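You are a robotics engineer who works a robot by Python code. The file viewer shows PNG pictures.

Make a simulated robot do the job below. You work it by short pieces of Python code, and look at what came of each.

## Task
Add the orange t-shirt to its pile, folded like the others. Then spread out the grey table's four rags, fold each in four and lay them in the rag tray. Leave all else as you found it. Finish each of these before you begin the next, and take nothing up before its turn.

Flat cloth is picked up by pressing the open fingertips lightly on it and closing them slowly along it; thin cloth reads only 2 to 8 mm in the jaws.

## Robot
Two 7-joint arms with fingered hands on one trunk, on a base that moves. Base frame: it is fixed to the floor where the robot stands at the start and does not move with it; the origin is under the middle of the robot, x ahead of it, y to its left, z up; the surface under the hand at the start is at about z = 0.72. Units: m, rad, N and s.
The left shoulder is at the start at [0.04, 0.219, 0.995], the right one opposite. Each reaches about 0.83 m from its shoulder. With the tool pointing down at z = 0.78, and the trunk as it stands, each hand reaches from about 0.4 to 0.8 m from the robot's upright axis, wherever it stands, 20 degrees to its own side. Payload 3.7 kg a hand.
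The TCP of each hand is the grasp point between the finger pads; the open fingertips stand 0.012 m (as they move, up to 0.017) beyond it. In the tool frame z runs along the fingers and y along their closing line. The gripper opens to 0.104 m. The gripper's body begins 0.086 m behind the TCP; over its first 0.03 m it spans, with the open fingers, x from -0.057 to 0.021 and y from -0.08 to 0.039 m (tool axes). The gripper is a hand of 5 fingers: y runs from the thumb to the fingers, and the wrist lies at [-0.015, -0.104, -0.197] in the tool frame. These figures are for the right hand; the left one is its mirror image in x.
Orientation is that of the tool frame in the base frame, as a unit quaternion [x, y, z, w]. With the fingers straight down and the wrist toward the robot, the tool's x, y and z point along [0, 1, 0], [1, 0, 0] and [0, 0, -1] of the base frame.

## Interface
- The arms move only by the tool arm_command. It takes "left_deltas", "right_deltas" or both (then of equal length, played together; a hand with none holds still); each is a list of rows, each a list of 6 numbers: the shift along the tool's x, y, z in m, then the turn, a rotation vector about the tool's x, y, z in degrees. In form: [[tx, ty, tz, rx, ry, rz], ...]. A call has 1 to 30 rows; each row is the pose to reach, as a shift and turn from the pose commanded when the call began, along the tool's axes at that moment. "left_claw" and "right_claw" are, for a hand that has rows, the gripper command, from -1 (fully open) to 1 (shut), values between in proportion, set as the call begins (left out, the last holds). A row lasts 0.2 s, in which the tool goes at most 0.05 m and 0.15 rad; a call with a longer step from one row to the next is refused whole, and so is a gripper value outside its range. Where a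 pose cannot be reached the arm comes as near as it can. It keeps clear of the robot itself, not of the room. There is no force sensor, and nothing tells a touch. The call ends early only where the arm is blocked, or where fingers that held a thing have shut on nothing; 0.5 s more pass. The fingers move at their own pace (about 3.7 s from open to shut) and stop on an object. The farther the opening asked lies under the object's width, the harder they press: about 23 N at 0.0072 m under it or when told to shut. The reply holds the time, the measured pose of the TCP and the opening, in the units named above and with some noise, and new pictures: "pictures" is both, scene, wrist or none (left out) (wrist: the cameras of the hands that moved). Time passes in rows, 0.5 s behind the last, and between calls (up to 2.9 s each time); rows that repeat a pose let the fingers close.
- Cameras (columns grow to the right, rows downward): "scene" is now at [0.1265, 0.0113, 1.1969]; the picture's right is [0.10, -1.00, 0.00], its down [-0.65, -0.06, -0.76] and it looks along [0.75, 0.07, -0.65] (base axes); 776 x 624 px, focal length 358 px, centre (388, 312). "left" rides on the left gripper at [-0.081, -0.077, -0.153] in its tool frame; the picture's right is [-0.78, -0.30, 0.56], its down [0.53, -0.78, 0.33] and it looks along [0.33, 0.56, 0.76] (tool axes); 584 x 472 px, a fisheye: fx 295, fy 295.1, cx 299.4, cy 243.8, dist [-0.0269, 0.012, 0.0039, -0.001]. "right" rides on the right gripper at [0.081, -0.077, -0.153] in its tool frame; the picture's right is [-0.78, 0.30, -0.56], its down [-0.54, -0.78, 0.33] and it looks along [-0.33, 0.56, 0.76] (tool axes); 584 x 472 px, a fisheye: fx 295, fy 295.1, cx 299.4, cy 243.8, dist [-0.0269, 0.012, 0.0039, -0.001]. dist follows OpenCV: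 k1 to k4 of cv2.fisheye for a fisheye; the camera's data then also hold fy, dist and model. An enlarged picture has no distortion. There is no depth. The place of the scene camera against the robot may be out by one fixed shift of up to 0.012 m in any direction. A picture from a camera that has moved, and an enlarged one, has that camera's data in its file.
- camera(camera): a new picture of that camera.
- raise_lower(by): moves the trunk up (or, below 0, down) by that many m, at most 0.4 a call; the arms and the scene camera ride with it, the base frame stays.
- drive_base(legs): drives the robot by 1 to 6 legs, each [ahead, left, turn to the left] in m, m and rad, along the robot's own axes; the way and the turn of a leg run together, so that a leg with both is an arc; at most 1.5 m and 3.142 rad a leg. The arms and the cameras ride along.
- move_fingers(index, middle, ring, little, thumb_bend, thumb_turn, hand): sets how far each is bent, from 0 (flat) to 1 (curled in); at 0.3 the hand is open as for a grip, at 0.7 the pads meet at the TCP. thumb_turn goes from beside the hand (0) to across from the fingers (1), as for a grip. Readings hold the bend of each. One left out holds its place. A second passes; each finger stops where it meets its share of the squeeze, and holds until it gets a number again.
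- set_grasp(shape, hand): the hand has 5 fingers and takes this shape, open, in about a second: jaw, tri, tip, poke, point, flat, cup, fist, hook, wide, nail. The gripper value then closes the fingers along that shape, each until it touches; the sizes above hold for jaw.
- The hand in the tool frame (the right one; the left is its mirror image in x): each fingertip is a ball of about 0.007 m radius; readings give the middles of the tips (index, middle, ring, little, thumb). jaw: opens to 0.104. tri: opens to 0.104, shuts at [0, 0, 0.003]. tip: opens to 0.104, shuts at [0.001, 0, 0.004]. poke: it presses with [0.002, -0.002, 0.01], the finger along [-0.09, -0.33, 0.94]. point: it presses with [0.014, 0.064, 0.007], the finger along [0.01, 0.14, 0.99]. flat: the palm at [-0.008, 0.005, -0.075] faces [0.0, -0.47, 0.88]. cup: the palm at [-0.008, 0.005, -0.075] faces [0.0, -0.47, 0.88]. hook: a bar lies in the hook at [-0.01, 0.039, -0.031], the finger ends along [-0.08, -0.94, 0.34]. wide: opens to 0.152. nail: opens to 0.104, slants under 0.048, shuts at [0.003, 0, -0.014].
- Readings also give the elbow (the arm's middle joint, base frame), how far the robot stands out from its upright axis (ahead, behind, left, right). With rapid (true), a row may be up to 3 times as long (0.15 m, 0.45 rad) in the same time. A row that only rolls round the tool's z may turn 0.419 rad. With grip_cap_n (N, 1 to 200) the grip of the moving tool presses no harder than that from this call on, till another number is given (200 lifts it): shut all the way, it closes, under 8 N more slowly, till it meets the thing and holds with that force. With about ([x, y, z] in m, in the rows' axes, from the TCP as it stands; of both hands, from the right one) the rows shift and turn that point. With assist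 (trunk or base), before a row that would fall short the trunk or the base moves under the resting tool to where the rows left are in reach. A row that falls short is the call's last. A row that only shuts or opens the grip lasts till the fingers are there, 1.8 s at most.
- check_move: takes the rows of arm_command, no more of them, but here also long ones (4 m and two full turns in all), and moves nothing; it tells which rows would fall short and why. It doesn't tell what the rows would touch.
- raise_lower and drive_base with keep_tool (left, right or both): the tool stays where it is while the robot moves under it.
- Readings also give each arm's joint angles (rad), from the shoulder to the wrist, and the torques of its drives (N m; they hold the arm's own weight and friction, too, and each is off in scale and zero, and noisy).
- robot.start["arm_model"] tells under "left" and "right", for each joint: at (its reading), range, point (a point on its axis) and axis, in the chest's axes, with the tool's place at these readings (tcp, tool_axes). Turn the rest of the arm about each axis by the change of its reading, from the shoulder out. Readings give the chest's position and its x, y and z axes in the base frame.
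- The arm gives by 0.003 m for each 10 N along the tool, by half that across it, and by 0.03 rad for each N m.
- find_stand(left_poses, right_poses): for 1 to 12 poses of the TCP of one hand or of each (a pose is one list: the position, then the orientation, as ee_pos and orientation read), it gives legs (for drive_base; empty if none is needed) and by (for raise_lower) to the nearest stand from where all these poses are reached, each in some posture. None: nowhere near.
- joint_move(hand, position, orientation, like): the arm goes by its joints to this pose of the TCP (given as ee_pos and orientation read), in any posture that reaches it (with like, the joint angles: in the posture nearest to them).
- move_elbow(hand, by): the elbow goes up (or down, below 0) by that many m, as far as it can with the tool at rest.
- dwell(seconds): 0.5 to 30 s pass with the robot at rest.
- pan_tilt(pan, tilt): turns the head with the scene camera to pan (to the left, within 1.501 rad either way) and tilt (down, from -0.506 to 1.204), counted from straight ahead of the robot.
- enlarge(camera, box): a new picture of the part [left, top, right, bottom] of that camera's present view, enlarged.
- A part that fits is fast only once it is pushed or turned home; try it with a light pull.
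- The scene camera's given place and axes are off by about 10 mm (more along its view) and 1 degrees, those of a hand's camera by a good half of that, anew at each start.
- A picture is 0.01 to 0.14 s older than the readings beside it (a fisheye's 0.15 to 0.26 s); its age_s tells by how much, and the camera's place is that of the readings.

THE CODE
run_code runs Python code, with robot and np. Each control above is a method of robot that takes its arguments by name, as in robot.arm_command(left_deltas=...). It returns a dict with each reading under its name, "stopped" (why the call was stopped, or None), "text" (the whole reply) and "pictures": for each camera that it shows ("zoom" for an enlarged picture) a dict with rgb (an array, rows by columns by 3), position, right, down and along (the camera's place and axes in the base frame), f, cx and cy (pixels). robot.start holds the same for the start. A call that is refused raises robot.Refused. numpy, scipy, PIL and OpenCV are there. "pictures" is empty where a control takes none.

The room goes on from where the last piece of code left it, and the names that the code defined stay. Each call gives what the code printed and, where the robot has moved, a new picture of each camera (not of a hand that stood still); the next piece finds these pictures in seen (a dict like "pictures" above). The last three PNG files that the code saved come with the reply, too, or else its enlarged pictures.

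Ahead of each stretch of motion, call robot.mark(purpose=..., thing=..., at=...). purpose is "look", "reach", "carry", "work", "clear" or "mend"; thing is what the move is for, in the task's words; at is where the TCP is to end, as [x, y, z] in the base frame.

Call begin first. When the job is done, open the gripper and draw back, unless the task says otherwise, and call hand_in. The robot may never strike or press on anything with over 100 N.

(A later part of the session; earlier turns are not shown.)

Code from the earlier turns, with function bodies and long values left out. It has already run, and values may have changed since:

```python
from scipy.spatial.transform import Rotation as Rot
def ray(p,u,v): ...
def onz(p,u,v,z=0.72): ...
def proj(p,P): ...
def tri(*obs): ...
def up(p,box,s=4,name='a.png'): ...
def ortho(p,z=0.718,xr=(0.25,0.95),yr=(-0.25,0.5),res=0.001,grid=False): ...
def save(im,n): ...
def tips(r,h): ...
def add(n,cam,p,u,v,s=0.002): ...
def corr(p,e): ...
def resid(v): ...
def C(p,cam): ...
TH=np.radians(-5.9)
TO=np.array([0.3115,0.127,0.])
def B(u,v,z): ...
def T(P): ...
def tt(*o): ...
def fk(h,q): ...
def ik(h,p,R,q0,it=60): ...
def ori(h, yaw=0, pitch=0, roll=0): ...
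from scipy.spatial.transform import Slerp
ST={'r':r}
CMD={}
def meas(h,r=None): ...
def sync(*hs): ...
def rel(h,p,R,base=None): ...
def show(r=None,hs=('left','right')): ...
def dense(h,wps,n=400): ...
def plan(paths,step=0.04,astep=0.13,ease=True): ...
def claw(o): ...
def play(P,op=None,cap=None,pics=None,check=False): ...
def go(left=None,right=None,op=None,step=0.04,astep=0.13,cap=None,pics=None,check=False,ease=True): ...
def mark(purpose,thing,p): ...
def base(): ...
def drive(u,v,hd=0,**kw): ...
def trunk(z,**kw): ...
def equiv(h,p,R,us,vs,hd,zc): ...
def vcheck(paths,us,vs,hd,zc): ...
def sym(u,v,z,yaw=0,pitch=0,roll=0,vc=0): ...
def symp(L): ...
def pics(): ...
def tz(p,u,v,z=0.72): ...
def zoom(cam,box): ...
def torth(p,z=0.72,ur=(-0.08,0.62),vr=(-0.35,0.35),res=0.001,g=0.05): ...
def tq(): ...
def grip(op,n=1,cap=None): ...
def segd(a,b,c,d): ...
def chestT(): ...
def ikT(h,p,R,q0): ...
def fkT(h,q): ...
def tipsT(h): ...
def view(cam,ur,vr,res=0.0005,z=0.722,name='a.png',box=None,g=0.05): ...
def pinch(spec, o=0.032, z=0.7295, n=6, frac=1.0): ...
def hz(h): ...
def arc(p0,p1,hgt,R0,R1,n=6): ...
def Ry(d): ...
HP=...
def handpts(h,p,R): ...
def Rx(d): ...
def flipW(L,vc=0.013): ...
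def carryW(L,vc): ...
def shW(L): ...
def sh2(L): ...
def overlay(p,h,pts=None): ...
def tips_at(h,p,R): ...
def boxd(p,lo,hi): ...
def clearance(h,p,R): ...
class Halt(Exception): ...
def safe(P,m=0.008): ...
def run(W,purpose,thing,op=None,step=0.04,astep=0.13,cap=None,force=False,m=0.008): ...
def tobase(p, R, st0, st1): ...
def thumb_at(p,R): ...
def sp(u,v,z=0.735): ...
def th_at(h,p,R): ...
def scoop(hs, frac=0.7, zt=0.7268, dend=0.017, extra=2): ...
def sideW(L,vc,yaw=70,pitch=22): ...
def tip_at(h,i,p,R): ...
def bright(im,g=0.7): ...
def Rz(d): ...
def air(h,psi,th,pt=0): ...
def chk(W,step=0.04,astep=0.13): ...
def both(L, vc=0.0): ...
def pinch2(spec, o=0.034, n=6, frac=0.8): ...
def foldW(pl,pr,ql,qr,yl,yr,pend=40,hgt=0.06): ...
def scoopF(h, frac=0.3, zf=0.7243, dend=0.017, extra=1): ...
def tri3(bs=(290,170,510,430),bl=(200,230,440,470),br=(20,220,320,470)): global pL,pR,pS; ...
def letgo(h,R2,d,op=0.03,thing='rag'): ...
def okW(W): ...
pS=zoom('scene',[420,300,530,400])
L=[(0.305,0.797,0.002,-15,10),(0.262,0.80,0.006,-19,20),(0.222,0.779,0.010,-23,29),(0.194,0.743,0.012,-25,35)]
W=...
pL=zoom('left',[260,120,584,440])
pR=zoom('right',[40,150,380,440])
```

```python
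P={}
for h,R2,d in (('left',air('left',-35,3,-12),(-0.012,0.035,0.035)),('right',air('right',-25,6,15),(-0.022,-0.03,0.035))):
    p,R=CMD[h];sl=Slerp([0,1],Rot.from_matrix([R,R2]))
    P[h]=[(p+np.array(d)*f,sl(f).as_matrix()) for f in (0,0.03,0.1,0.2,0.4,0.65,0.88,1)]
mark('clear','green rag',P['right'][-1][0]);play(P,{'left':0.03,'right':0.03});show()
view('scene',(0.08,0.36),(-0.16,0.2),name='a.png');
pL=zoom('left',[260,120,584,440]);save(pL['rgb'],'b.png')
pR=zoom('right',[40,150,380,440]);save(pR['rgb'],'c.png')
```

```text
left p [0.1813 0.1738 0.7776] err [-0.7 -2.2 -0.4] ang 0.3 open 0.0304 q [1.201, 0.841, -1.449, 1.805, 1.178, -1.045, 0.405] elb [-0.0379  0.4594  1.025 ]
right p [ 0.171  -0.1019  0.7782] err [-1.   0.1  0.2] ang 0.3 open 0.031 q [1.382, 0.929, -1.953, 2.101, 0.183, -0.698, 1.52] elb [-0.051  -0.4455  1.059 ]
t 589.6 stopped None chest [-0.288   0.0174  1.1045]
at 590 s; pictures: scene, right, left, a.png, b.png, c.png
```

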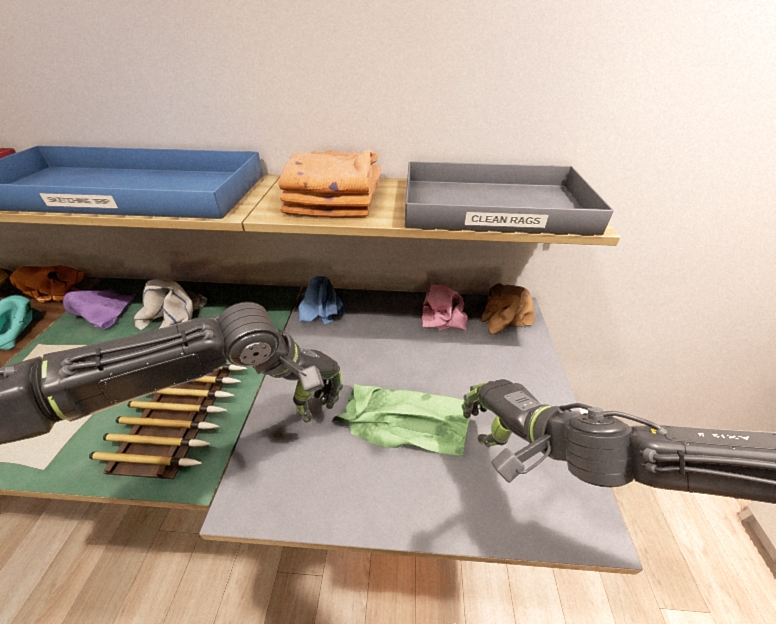

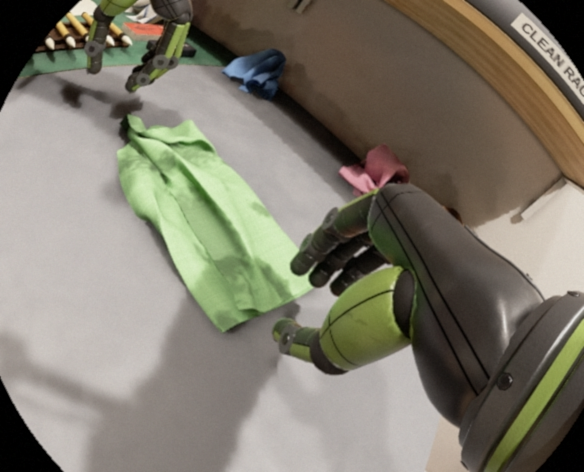

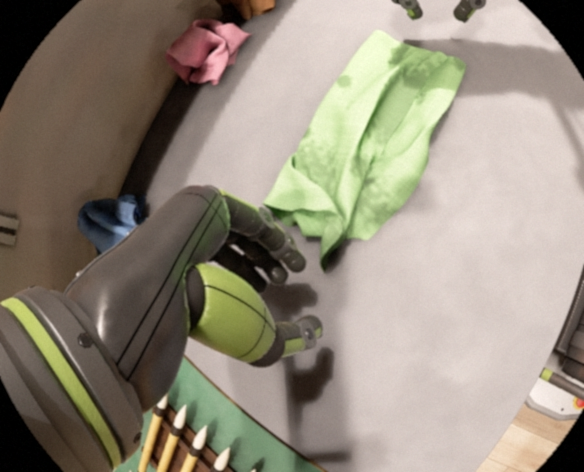

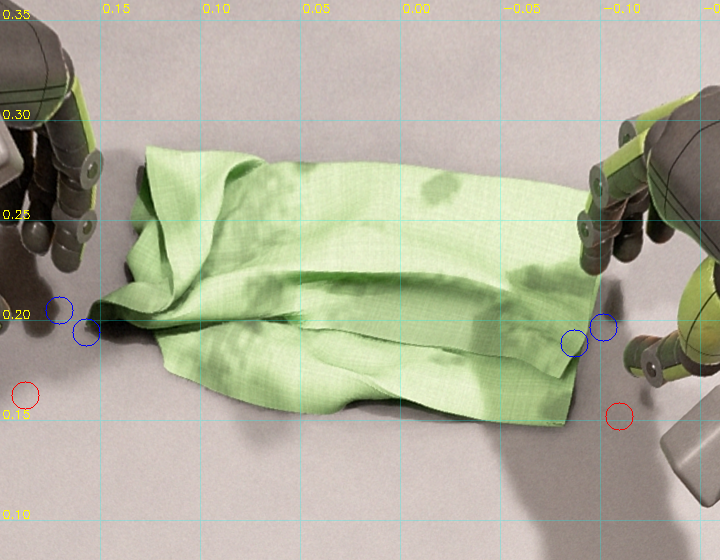

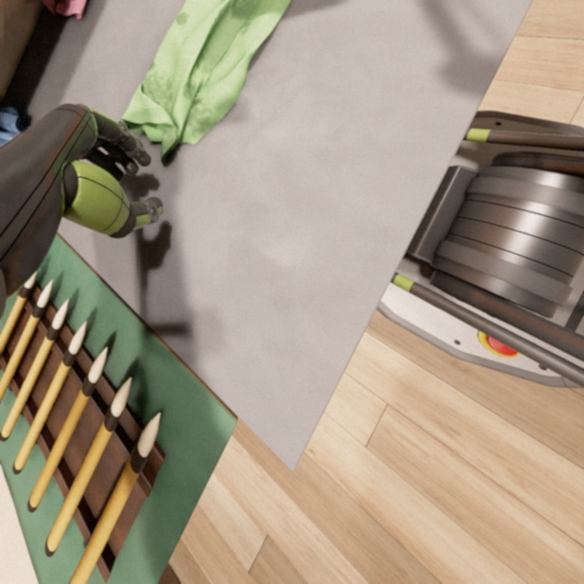

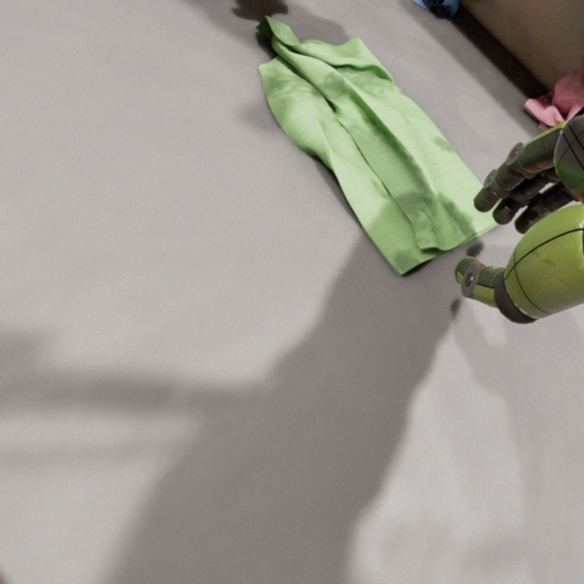

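```python
tri3((325,375,415,450),(260,150,400,290),(100,100,210,210))
```

```text
at 590 s; pictures: a.png, b.png, c.png
```

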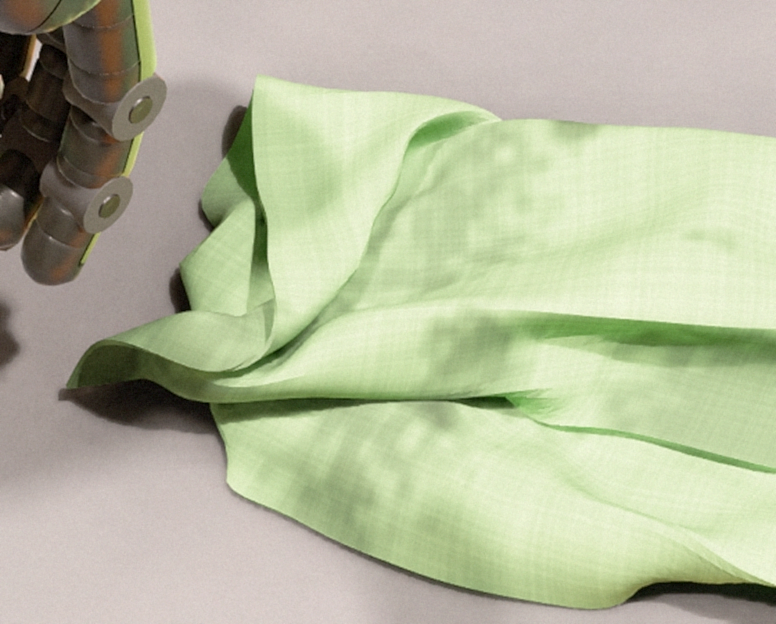

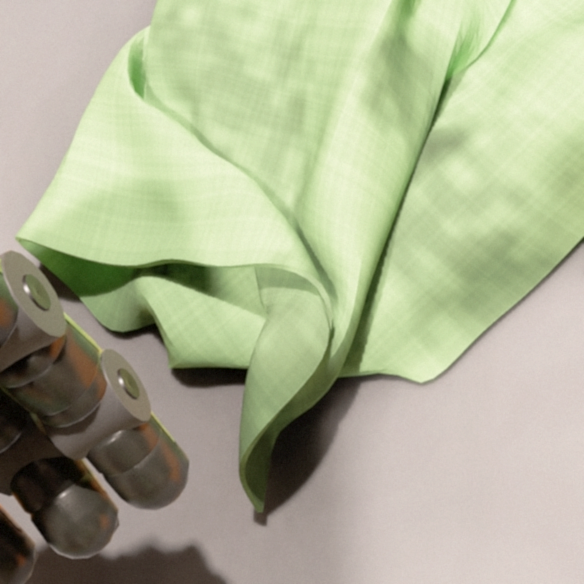

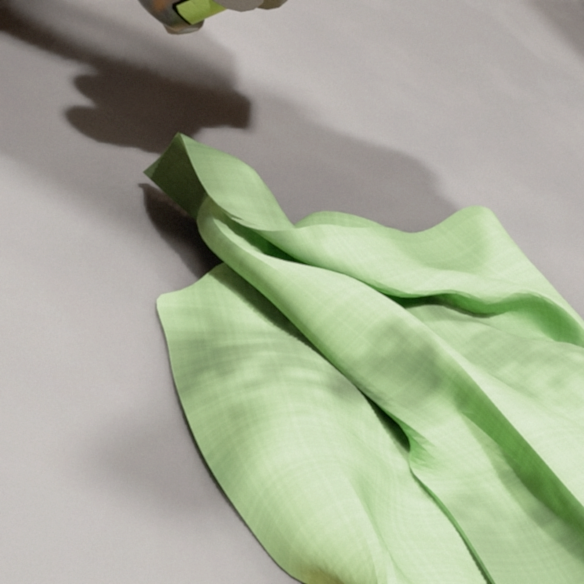

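```python
print('tip',tt((pS,66,388),(pL,260,512)),tt((pS,66,388),(pR,144,172)))
print('top',tt((pS,97,342),(pR,180,133)))
print('top2',tt((pS,190,312),(pR,245,162)))
print('flip',tt((pS,272,303),(pL,256,268)),tt((pS,272,303),(pR,297,225)))
print('crease corner',tt((pS,257,76),(pL,17,237)),tt((pS,257,76),(pR,488,208)))
print('A',tt((pS,228,483),(pL,422,383)),tt((pS,228,483),(pR,157,298)))
```

```text
tip (array([0.1931, 0.1571, 0.7269]), array([0.0012, 0.0012])) (array([0.1991, 0.1575, 0.7203]), array([0.001, 0.001]))
top (array([0.201 , 0.149 , 0.7376]), array([0.0017, 0.0017]))
top2 (array([0.2039, 0.1283, 0.7456]), array([0.0008, 0.0008]))
flip (array([0.2142, 0.1125, 0.7337]), array([0.0003, 0.0003])) (array([0.2082, 0.1114, 0.7416]), array([0.0009, 0.0009]))
crease corner (array([0.2835, 0.1261, 0.7242]), array([0.0012, 0.0012])) (array([0.2793, 0.1248, 0.7325]), array([0.0005, 0.0005]))
A (array([0.1768, 0.1189, 0.7189]), array([0.0015, 0.0015])) (array([0.1798, 0.1183, 0.7163]), array([0.0002, 0.0002]))
at 590 s; pictures: none, as the robot has not moved
```

```python
Rg=ori('left',8,18)
run({'left':[((0.196,0.146,0.768),ori('left',15,10)),((0.199,0.138,0.7375),Rg)]},'mend','green rag',step=0.02,astep=0.12)
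rr=play({'left':[CMD['left']]},{'left':0},cap=10);print(rr['left_fingertips'])
run({'left':[((0.184,0.139,0.744),ori('left',12,-10)),((0.168,0.138,0.737),ori('left',15,-36))]},'mend','green rag',step=0.015,astep=0.12);show(hs=('left',))
tri3((325,375,415,460),(240,190,420,350),(80,80,220,220))
```

```text
[[-0.0065, 0.0028, 0.0043], [0.0127, 0.0011, 0.0045], [0.0271, -0.0006, -0.0002], [0.0431, 0.002, -0.0122], [-0.0003, -0.0105, 0.0049]]
left p [0.1677 0.1359 0.7364] err [-0.3 -2.1 -0.6] ang 0.5 open 0.0 q [1.134, 0.497, -1.384, 1.459, 1.187, -1.475, 0.681] elb [0.0136 0.3695 0.987 ]
t 596.3 stopped None chest [-0.2879  0.0166  1.1054]
at 596 s; pictures: scene, left, a.png, b.png, c.png
```

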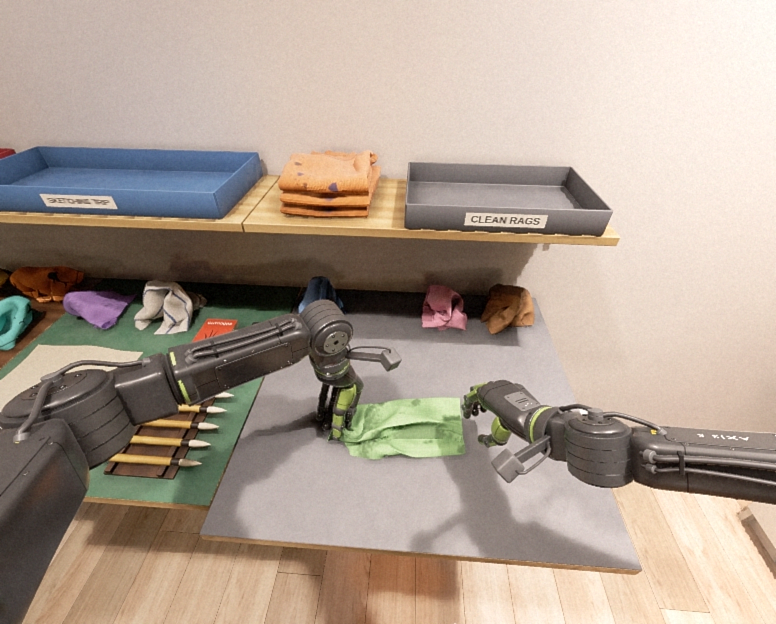

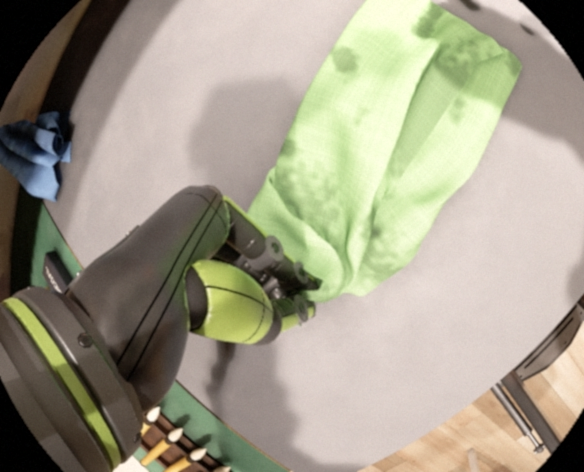

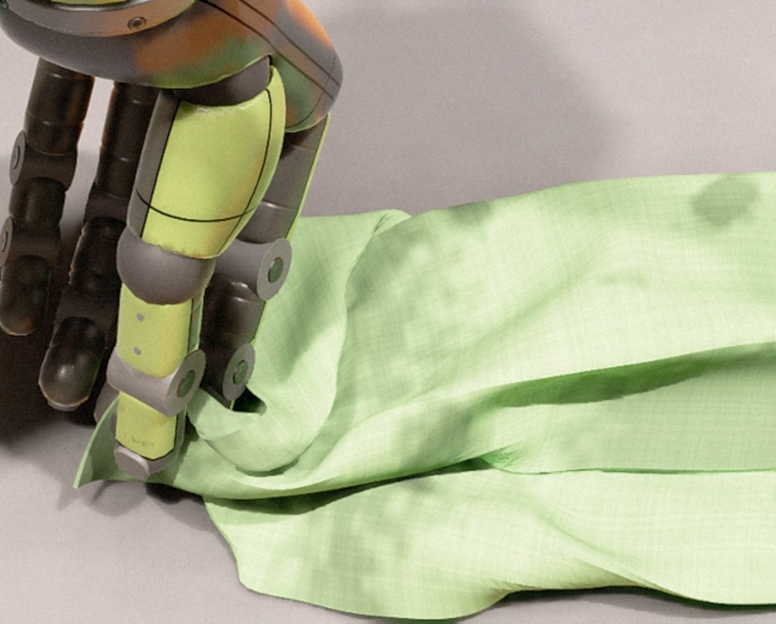

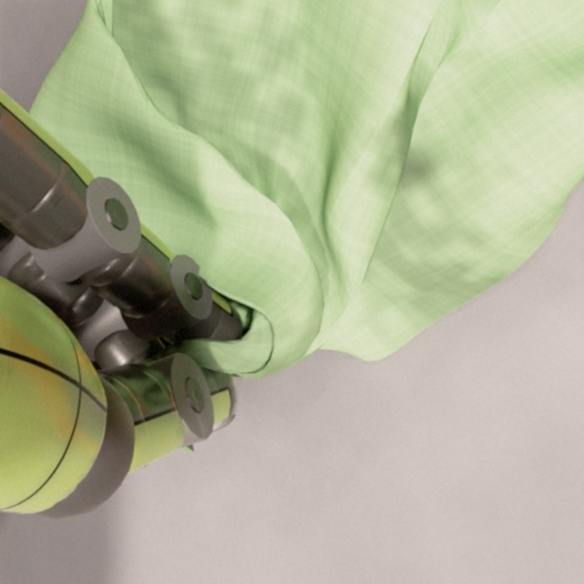

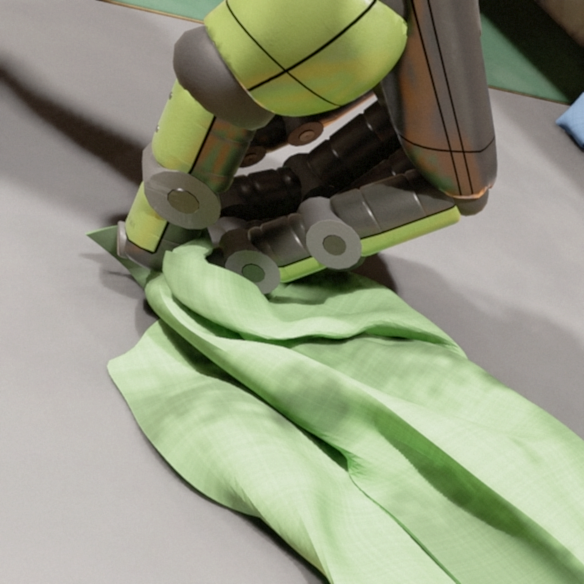

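```python
p,R=CMD['left'];R2=ori('left',40,-8);sl=Slerp([0,1],Rot.from_matrix([R,R2]))
P={'left':[(p+np.array((0.008,0.03,0.05))*f,sl(g).as_matrix()) for f,g in ((0.02,0),(0.08,0.03),(0.16,0.1),(0.28,0.25),(0.45,0.43),(0.65,0.61),(0.83,0.79),(0.95,0.93),(1,1))]}
mark('clear','green rag',P['left'][-1][0]);play(P,{'left':0.045});show()
view('scene',(0.08,0.36),(-0.16,0.2),name='a.png');
pL=zoom('left',[260,60,584,400]);save(pL['rgb'],'b.png')
```

```text
left p [0.176  0.1671 0.7862] err [-0.  -0.9 -0.8] ang 0.5 open 0.0454 q [1.098, 0.859, -1.323, 1.888, 1.079, -1.066, 0.351] elb [-0.0493  0.4634  1.0091]
right p [ 0.1711 -0.102   0.7781] err [-0.9  0.   0.1] ang 0.3 open 0.031 q [1.379, 0.927, -1.953, 2.1, 0.18, -0.7, 1.522] elb [-0.0511 -0.4446  1.0589]
t 598.6 stopped None chest [-0.2883  0.0173  1.1052]
at 599 s; pictures: scene, left, a.png, b.png
```

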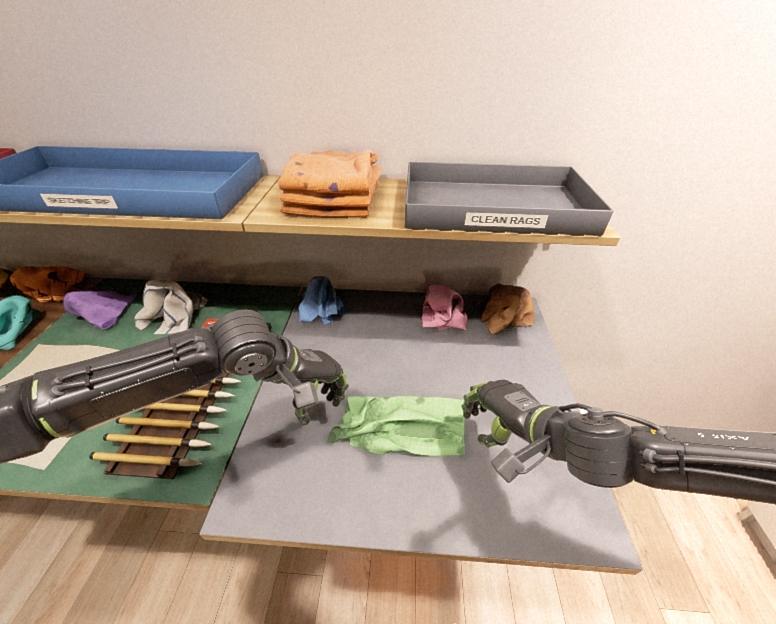

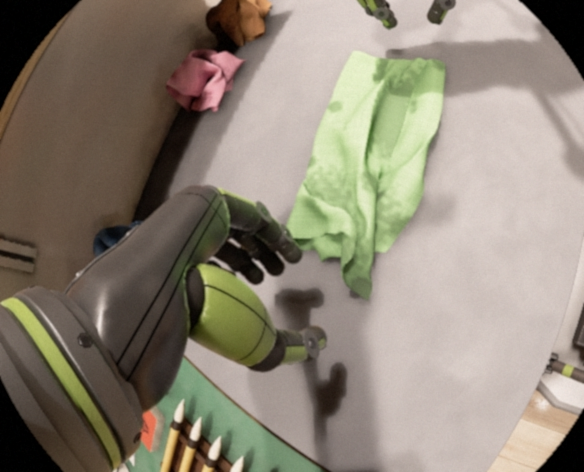

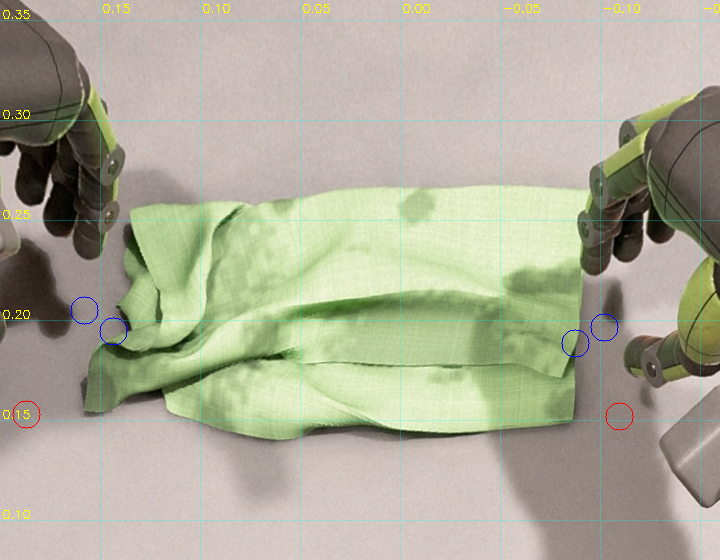

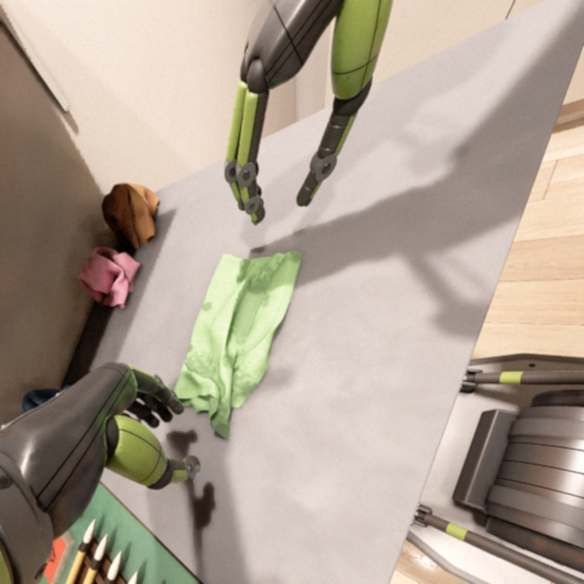

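```python
print(HP)
def lean(h,yaw,ln,pt=0,side=0):
    # side-on hand, leaning toward the robot by ln; side: wrist leans toward +v
    return Rx(-side)@Ry(-ln)@ori(h,yaw,pt)
print(lean('right',90,20)@[0,0,-1],lean('right',90,0,0,20)@[0,0,-1])
def vtext(paths,us,vs,hd,zc):
    rr=robot.check_move(**{h+'_deltas':[rel(h,*equiv(h,p,R,us,vs,hd,zc)) for p,R in w] for h,w in paths.items()});return rr['text'].split('fingertips')[0][:420].replace('\n',' | ')
u0,v0,h0=base()
for far,near in (('left','right'),('right','left')):
    sf=1 if far=='left' else -1
    W={far:[((0.254,0.028+sf*0.1,0.80),ori(far,70,3)),((0.254,0.028,0.78),ori(far,88,3)),((0.254,0.028,0.73),ori(far,88,3))],
       near:[((0.163,0.028-sf*0.1,0.80),ori(near,70,3)),((0.163,0.028,0.78),ori(near,88,3)),((0.163,0.028,0.73),ori(near,88,3))]}
    print(far,vtext(W,u0,v0,h0,1.105))
```

```text
[[-0.058  0.01  -0.02 ]
 [-0.058  0.04  -0.09 ]
 [ 0.024  0.04  -0.09 ]
 [-0.05  -0.06  -0.13 ]
 [ 0.02  -0.07  -0.12 ]
 [ 0.015 -0.045 -0.05 ]
 [ 0.01   0.02   0.   ]]
[-0.342   0.      0.9397] [0.     0.342  0.9397]
left every row is in reach | left 
right every row is in reach | left
at 599 s; pictures: scene
```

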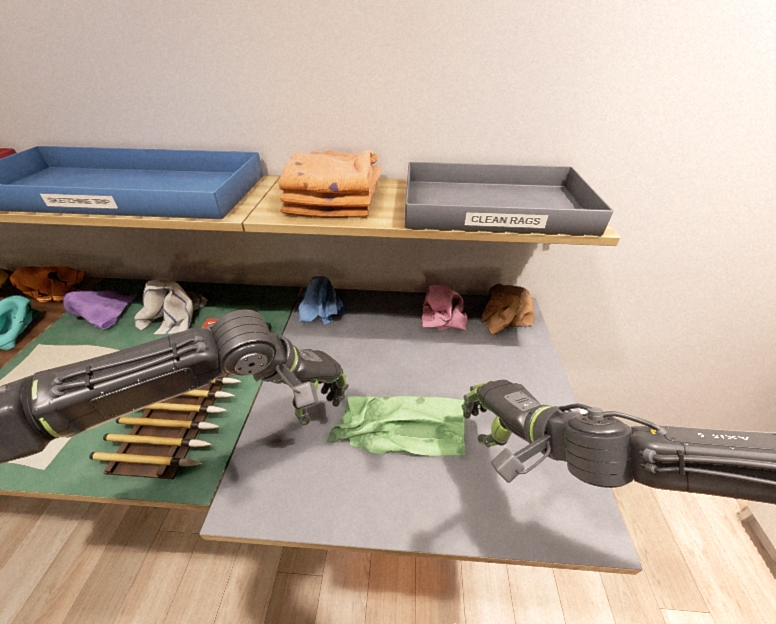

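```python
far,near='left','right';sf=1
for sp in (0.04,0.06,0.07,0.08):
    W={far:[((0.254,0.028+sf*0.1,0.80),ori(far,70,3)),((0.254,0.028,0.78),ori(far,88,3)),((0.254,0.028,0.73),ori(far,88,3))],
       near:[((0.254-sp,0.028-sf*0.1,0.80),ori(near,70,3)),((0.254-sp,0.028,0.78),ori(near,88,3)),((0.254-sp,0.028,0.73),ori(near,88,3))]}
    print(sp,vtext(W,u0,v0,h0,1.105))
def trayW(far,v0_,v1_,lf,ln,yf,yn,side,un=0.42,sp=0.091):
    near='left' if far=='right' else 'right'
    W={}
    for h,u,l,y in((far,un+sp,lf,yf),(near,un,ln,yn)):
        W[h]=[((u-0.14,v0_,1.2),lean(h,y,l,3)),((u,v0_,1.215),lean(h,y,l,3)),((u,v0_,1.15),lean(h,y,l,3)),((u,(v0_+v1_)/2,1.11),lean(h,y,l,3,side/2)),((u,v1_,1.05),lean(h,y,l,3,side))]
    return W
for far in ('left','right'):
    for lf,ln,yf,yn in ((20,28,75,75),(30,40,80,80),(35,45,70,70)):
        for vb in (0.018,-0.06):
            print(far,lf,ln,yf,yn,vb,vtext(trayW(far,0.0,-0.10,lf,ln,yf,yn,-20),-0.185,vb,0,1.23)[:260])
```

```text
0.04 every row is in reach | left 
0.06 every row is in reach | left 
0.07 every row is in reach | left 
0.08 every row is in reach | left 
left 20 28 75 75 0.018 left hand would fall short: row 4, 5 (row 4: the arm is stretched; short by 0.005 m and 0.017 rad; no clear posture reaches the last pose from here; it does with the base 0.1 m ahead and 0.0 to the left; with assist the robot looks for a place from which the r
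left 20 28 75 75 -0.06 every row is in reach | left 
left 30 40 80 80 0.018 left hand would fall short: row 5 (row 5: joint 2, 4 at its end (1 is at the shoulder); short by 0.024 m and 0.052 rad; no clear posture reaches the last pose from here; it does with the base 0.1 m ahead and 0.0 to the left; it does with the tool turned by [0.
left 30 40 80 80 -0.06 every row is in reach | left 
left 35 45 70 70 0.018 every row is in reach | left 
left 35 45 70 70 -0.06 every row is in reach | left 
right 20 28 75 75 0.018 every row is in reach | left 
right 20 28 75 75 -0.06 right hand would fall short: row 2 (row 2: the arm is stretched; short by 0.011 m and 0.0 rad; another posture of the arm reaches the last pose; with assist the robot looks for a place from which the rows are in reach) | left 
right 30 40 80 80 0.018 every row is in reach | left 
right 30 40 80 80 -0.06 every row is in reach | left 
right 35 45 70 70 0.018 every row is in reach | left 
right 35 45 70 70 -0.06 every row is in reach | left
at 599 s; pictures: scene
```

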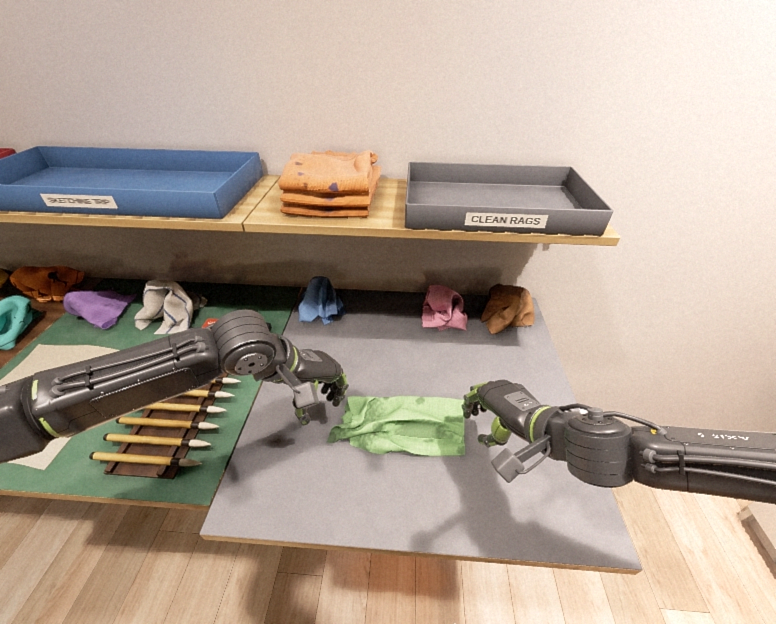

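```python
HB=[((-0.058,-0.08,-0.13),(0.024,0.042,-0.075)),((-0.054,-0.005,-0.08),(0.019,0.062,0.011)),((-0.014,-0.065,-0.08),(0.022,0.0,0.011))]
HS=[((-0.015,-0.104,-0.197),0.062),((-0.015,-0.068,-0.147),0.045),((0.088,-0.086,-0.165),0.034),((0.045,-0.08,-0.16),0.015)]
def _bp(lo,hi,n=7):
    g=np.stack(np.meshgrid(*[np.linspace(a,b,n) for a,b in zip(lo,hi)]),-1).reshape(-1,3);return g
HBP=np.vstack([_bp(*b) for b in HB])
def hh(L,Rr):
    d=9
    for (ha,(pa,Ra)),(hb,(pb,Rb)) in ((('left',L),('right',Rr)),(('right',Rr),('left',L))):
        sa=np.array([1 if ha=='right' else -1,1,1]);sb=np.array([1 if hb=='right' else -1,1,1])
        X=np.vstack([HBP,[c for c,r in HS]]);rad=np.r_[np.zeros(len(HBP)),[r for c,r in HS]]
        Y=((np.array(pa)+(X*sa)@Ra.T-np.array(pb))@Rb)*sb
        for lo,hi in HB:
            q=np.maximum(np.array(lo)-Y,Y-np.array(hi));sd=np.linalg.norm(np.maximum(q,0),axis=1)+np.minimum(q.max(1),0)
            d=min(d,(sd-rad).min())
        for c,r in HS: d=min(d,(np.linalg.norm(Y-c,axis=1)-rad-r).min())
    return d
def hhW(W,step=0.03):
    P=plan(W,step,0.12);return np.round([hh(a,b) for a,b in zip(P['left'],P['right'])],3)
for lf,ln,yf,yn,sp in ((0,0,90,90,.091),(0,5,90,90,.091),(20,28,90,90,.091),(25,36,90,90,.091),(25,36,82,98,.091),(30,42,85,95,.091),(25,36,90,90,.085)):
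    print(lf,ln,yf,yn,sp,round(hh(((0,0,0),lean('left',yn,ln,3)),((sp,0,0),lean('right',yf,lf,3))),4))
for lf,ln,yf,yn in ((20,28,90,90),(25,36,90,90),(25,36,82,98),(30,42,85,95)):
    for vb in (0.018,-0.03):
        print(lf,ln,yf,yn,vb,vtext(trayW('right',0.0,-0.10,lf,ln,yf,yn,-20),-0.185,vb,0,1.23)[:200])
print(ST['r']['left_fingertips'])
```

```text
0 0 90 90 0.091 0.009
0 5 90 90 0.091 0.0143
20 28 90 90 0.091 0.0086
25 36 90 90 0.091 0.0054
25 36 82 98 0.091 0.0045
30 42 85 95 0.091 0.0014
25 36 90 90 0.085 -0.0
20 28 90 90 0.018 right hand would fall short: row 2, 3 (row 2: the arm is stretched; short by 0.025 m and 0.0 rad; another posture of the arm reaches the last pose; with assist the robot looks for a place from which t
20 28 90 90 -0.03 right hand would fall short: row 2, 3, 4 (row 2: the arm is stretched; short by 0.034 m and 0.0 rad; another posture of the arm reaches the last pose; with assist the robot looks for a place from whic
25 36 90 90 0.018 right hand would fall short: row 2 (row 2: the arm is stretched; short by 0.008 m and 0.0 rad; another posture of the arm reaches the last pose; with assist the robot looks for a place from which the 
25 36 90 90 -0.03 right hand would fall short: row 2, 3 (row 2: the arm is stretched; short by 0.016 m and 0.0 rad; another posture of the arm reaches the last pose; with assist the robot looks for a place from which t
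25 36 82 98 0.018 every row is in reach | left 
25 36 82 98 -0.03 every row is in reach | left 
30 42 85 95 0.018 every row is in reach | left 
30 42 85 95 -0.03 every row is in reach | left 
[[-0.0067, 0.03, 0.0042], [0.0111, 0.0287, 0.0037], [0.0276, 0.0297, 0.0], [0.0427, 0.0322, -0.0128], [0.0002, -0.0303, 0.0031]]
at 599 s; pictures: scene
```

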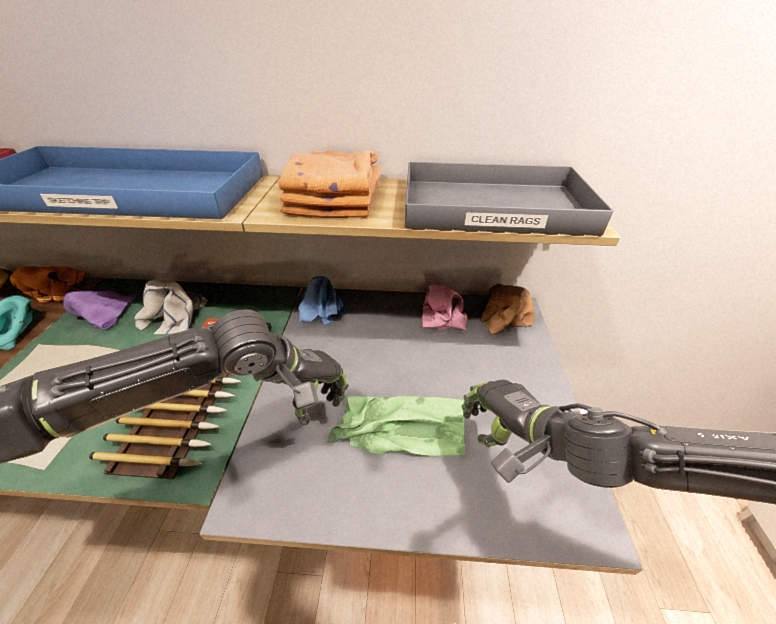

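```python
print([k for k in ST['r'].keys()])
print({k:ST['r'][k] for k in ST['r'] if 'stand' in k or 'out' in k})
for c,n in (('scene','a.png'),('left','b.png'),('right','c.png')):
    save(bright(robot.start['pictures'][c]['rgb']),n);print(c,T(np.array(robot.start['pictures'][c]['position'])))
print(TO,np.degrees(TH))
```

```text
['stopped', 'text', 'time', 'left_ee_pos', 'left_orientation', 'left_opening', 'left_shape', 'left_bend', 'left_fingertips', 'left_joint angles', 'left_joint torques', 'left_elbow', 'right_ee_pos', 'right_orientation', 'right_opening', 'right_shape', 'right_bend', 'right_fingertips', 'right_joint angles', 'right_joint torques', 'right_elbow', "left joints allow a turn about the tool's z of", 'trunk travel left (down, up)', 'robot x, y, heading', 'stands out', 'chest position', 'chest axes', 'head pan, tilt', 'pictures']
{"left joints allow a turn about the tool's z of": [3.142, -2.618], 'stands out': [0.54, 0.38, 0.52, 0.53]}
scene [-0.1721 -0.1341  1.1969]
left [0.1107 0.1393 1.063 ]
right [ 0.0985 -0.129   1.0689]
[0.3115 0.127  0.    ] -5.9
at 599 s; pictures: a.png, b.png, c.png
```

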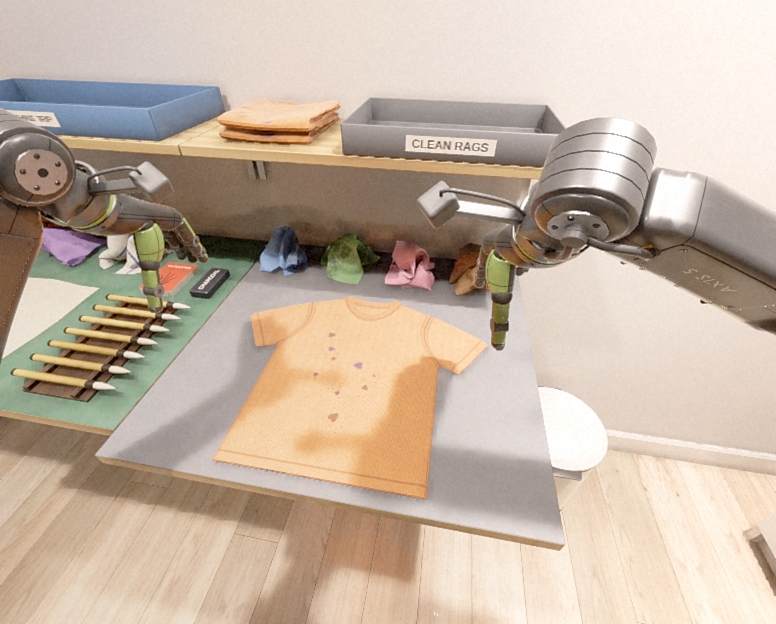

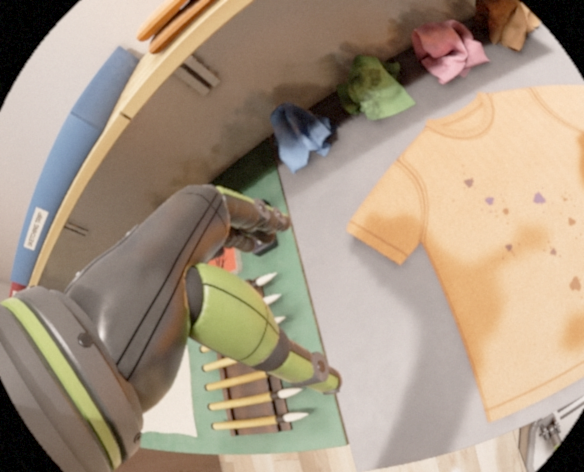

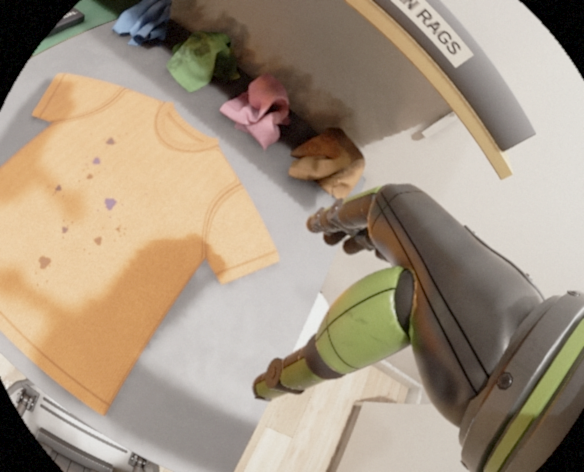

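```python
VM=0.028
RN=lean('left',90,4,1);RF=lean('right',90,0,1)
W={'right':[((0.235,-0.05,0.785),ori('right',62,6)),((0.255,VM-0.005,0.772),lean('right',88,0,2)),((0.255,VM,0.752),RF)],
   'left':[((0.163,0.11,0.785),ori('left',68,0)),((0.162,VM+0.005,0.772),lean('left',88,4,1)),((0.162,VM,0.752),RN)]}
print(hhW(W))
run(W,'reach','green rag',op={'right':0.045},step=0.025,astep=0.11);show()
tri3((330,330,500,480),(200,200,420,420),(170,200,390,420))
print(tipsT('left'),tipsT('right'))
```

```text
[0.164 0.146 0.128 0.11  0.088 0.06  0.022 0.006 0.006 0.014 0.016]
left p [0.1621 0.0264 0.7521] err [ 0.1 -1.6  0.1] ang 0.5 open 0.0454 q [1.07, 0.534, -1.379, 1.621, 1.461, -0.915, -0.653] elb [0.0006 0.38   0.9729]
right p [0.2535 0.0286 0.752 ] err [-1.5  0.6  0. ] ang 0.2 open 0.0448 q [1.625, 0.112, -2.37, 1.004, -0.176, 0.689, 1.665] elb [ 0.0669 -0.2243  1.1079]
t 602.1 stopped None chest [-0.287   0.0178  1.1043]
[[ 0.1558 -0.0037  0.7481]
 [ 0.1735 -0.0023  0.7499]
 [ 0.1897 -0.0032  0.7549]
 [ 0.2038 -0.0053  0.7689]
 [ 0.1625  0.0566  0.7483]] [[ 0.2474  0.0589  0.7487]
 [ 0.2636  0.0587  0.7483]
 [ 0.2806  0.0585  0.7514]
 [ 0.2968  0.0598  0.7641]
 [ 0.2539 -0.0019  0.7482]]
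at 602 s; pictures: scene, right, left, a.png, b.png, c.png
```

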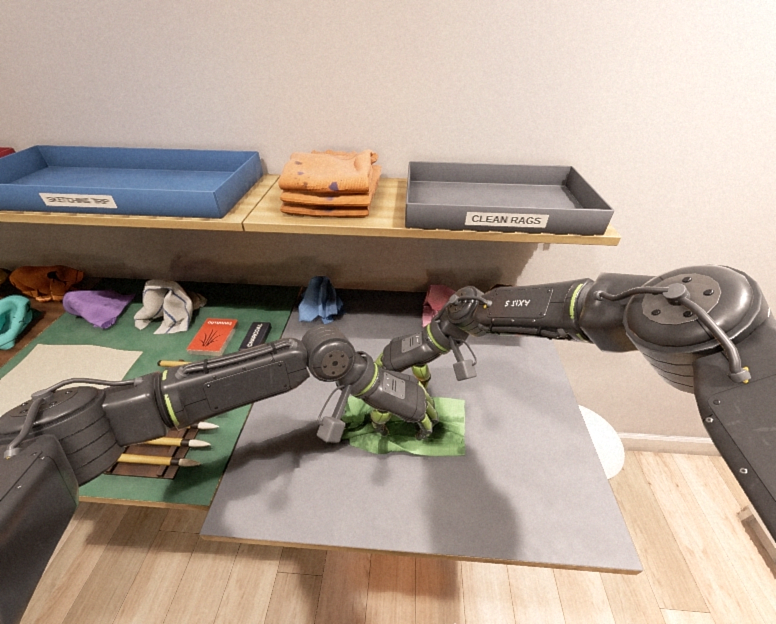

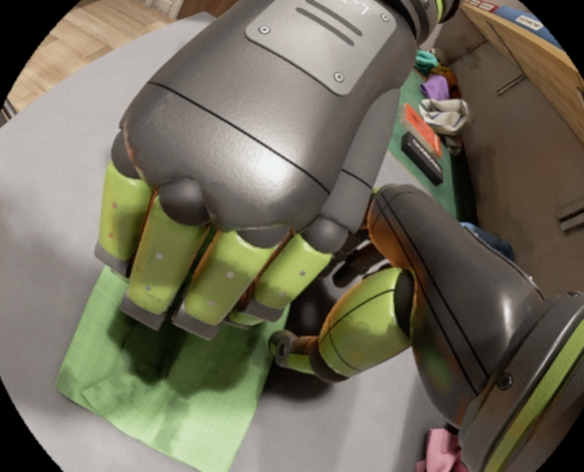

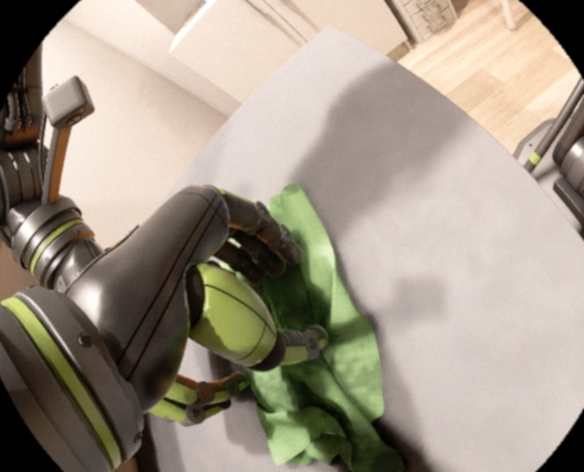

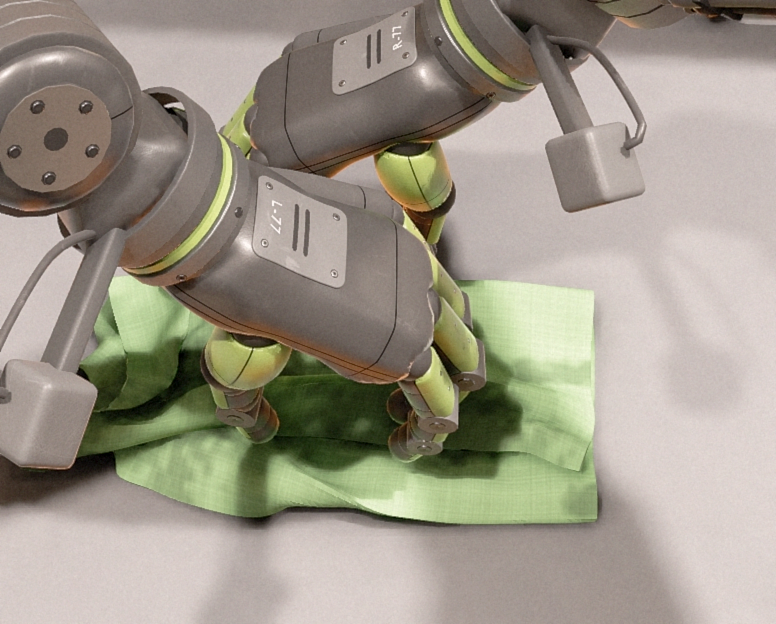

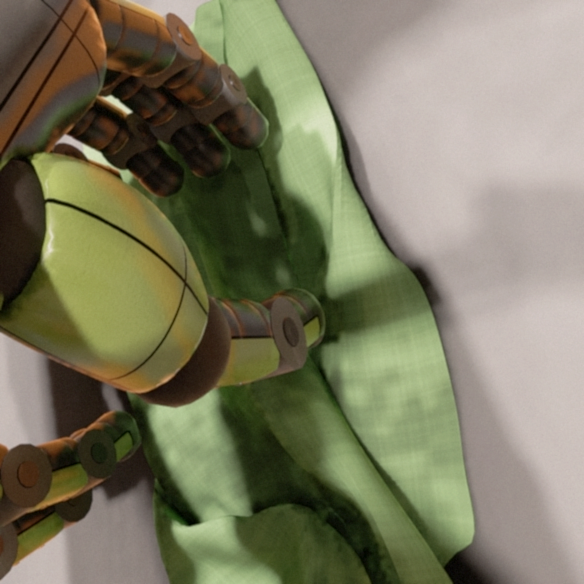

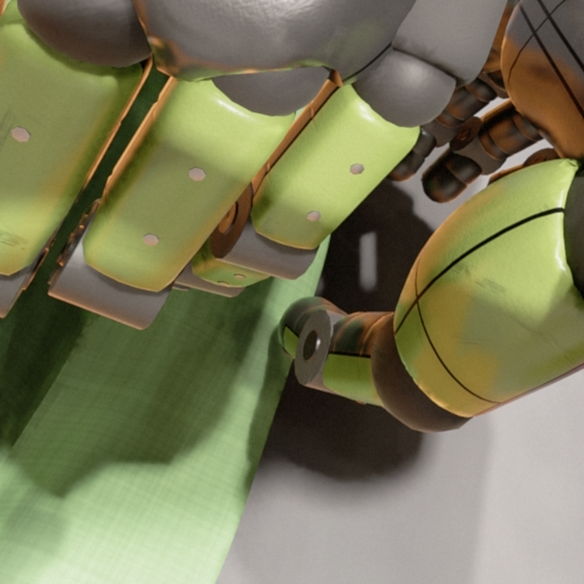

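```python
for q in [(222,580),(262,450),(325,260)]: print('crease R',tz(pR,*q,0.724))
for q in [(135,410),(155,480)]: print('crease L',tz(pL,*q,0.724))
for q in [(335,120),(365,215),(425,295),(460,430)]: print('near L',tz(pL,*q,0.722))
for q in [(262,170),(285,260)]: print('top edge L',tz(pL,*q,0.724))
print(ST['r']['left_joint torques'],ST['r']['right_joint torques'])
```

```text
crease R [ 0.2649 -0.0569  0.724 ]
crease R [ 0.2636 -0.0278  0.724 ]
crease R [0.2627 0.0283 0.724 ]
crease L [0.2567 0.0476 0.724 ]
crease L [0.2524 0.0718 0.724 ]
near L [ 0.1407 -0.0066  0.722 ]
near L [0.1442 0.0286 0.722 ]
near L [0.1369 0.0585 0.722 ]
near L [0.1433 0.0921 0.722 ]
top edge L [ 0.1733 -0.0057  0.724 ]
top edge L [0.1759 0.0284 0.724 ]
[15.36, 0.0, 6.84, 2.44, 0.41, 0.62, 0.11] [14.99, 0.14, 3.5, -1.53, 0.47, 0.0, -0.01]
at 602 s; pictures: none, as the robot has not moved
```

```python
zl,zr=0.7283,0.7315
P=plan({'left':[((0.158,VM+0.0015,zl+0.008),RN),((0.158,VM+0.0015,zl),RN)],'right':[((0.2515,VM-0.0005,zr+0.008),RF),((0.2515,VM-0.0005,zr),RF)]},0.012,0.1,ease=False)
rr=play(P);show();print(rr['left_joint torques'],rr['right_joint torques']);print(tipsT('left')[:,2],tipsT('right')[:,2])
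pL=zoom('left',[240,220,380,380]);save(bright(pL['rgb']),'b.png')
pR=zoom('right',[220,280,360,400]);save(bright(pR['rgb']),'c.png')
```

```text
left p [0.1584 0.0276 0.7307] err [ 0.4 -1.9  2.4] ang 0.6 open 0.0458 q [1.031, 0.531, -1.391, 1.599, 1.445, -0.88, -0.682] elb [-0.0045  0.3794  0.962 ]
right p [0.2507 0.0269 0.7327] err [-0.8 -0.6  1.2] ang 0.2 open 0.0451 q [1.553, 0.131, -2.295, 0.976, -0.293, 0.688, 1.698] elb [ 0.0653 -0.2294  1.0861]
t 603.2 stopped None chest [-0.2881  0.0178  1.1042]
[13.61, 0.37, 5.2, 1.39, 0.38, 0.33, 0.0] [13.81, -0.63, 3.1, -1.4, 0.29, 0.09, -0.05]
[0.7265 0.7286 0.7335 0.7475 0.7269] [0.7294 0.729  0.7321 0.7448 0.7301]
at 603 s; pictures: scene, right, left, b.png, c.png
```

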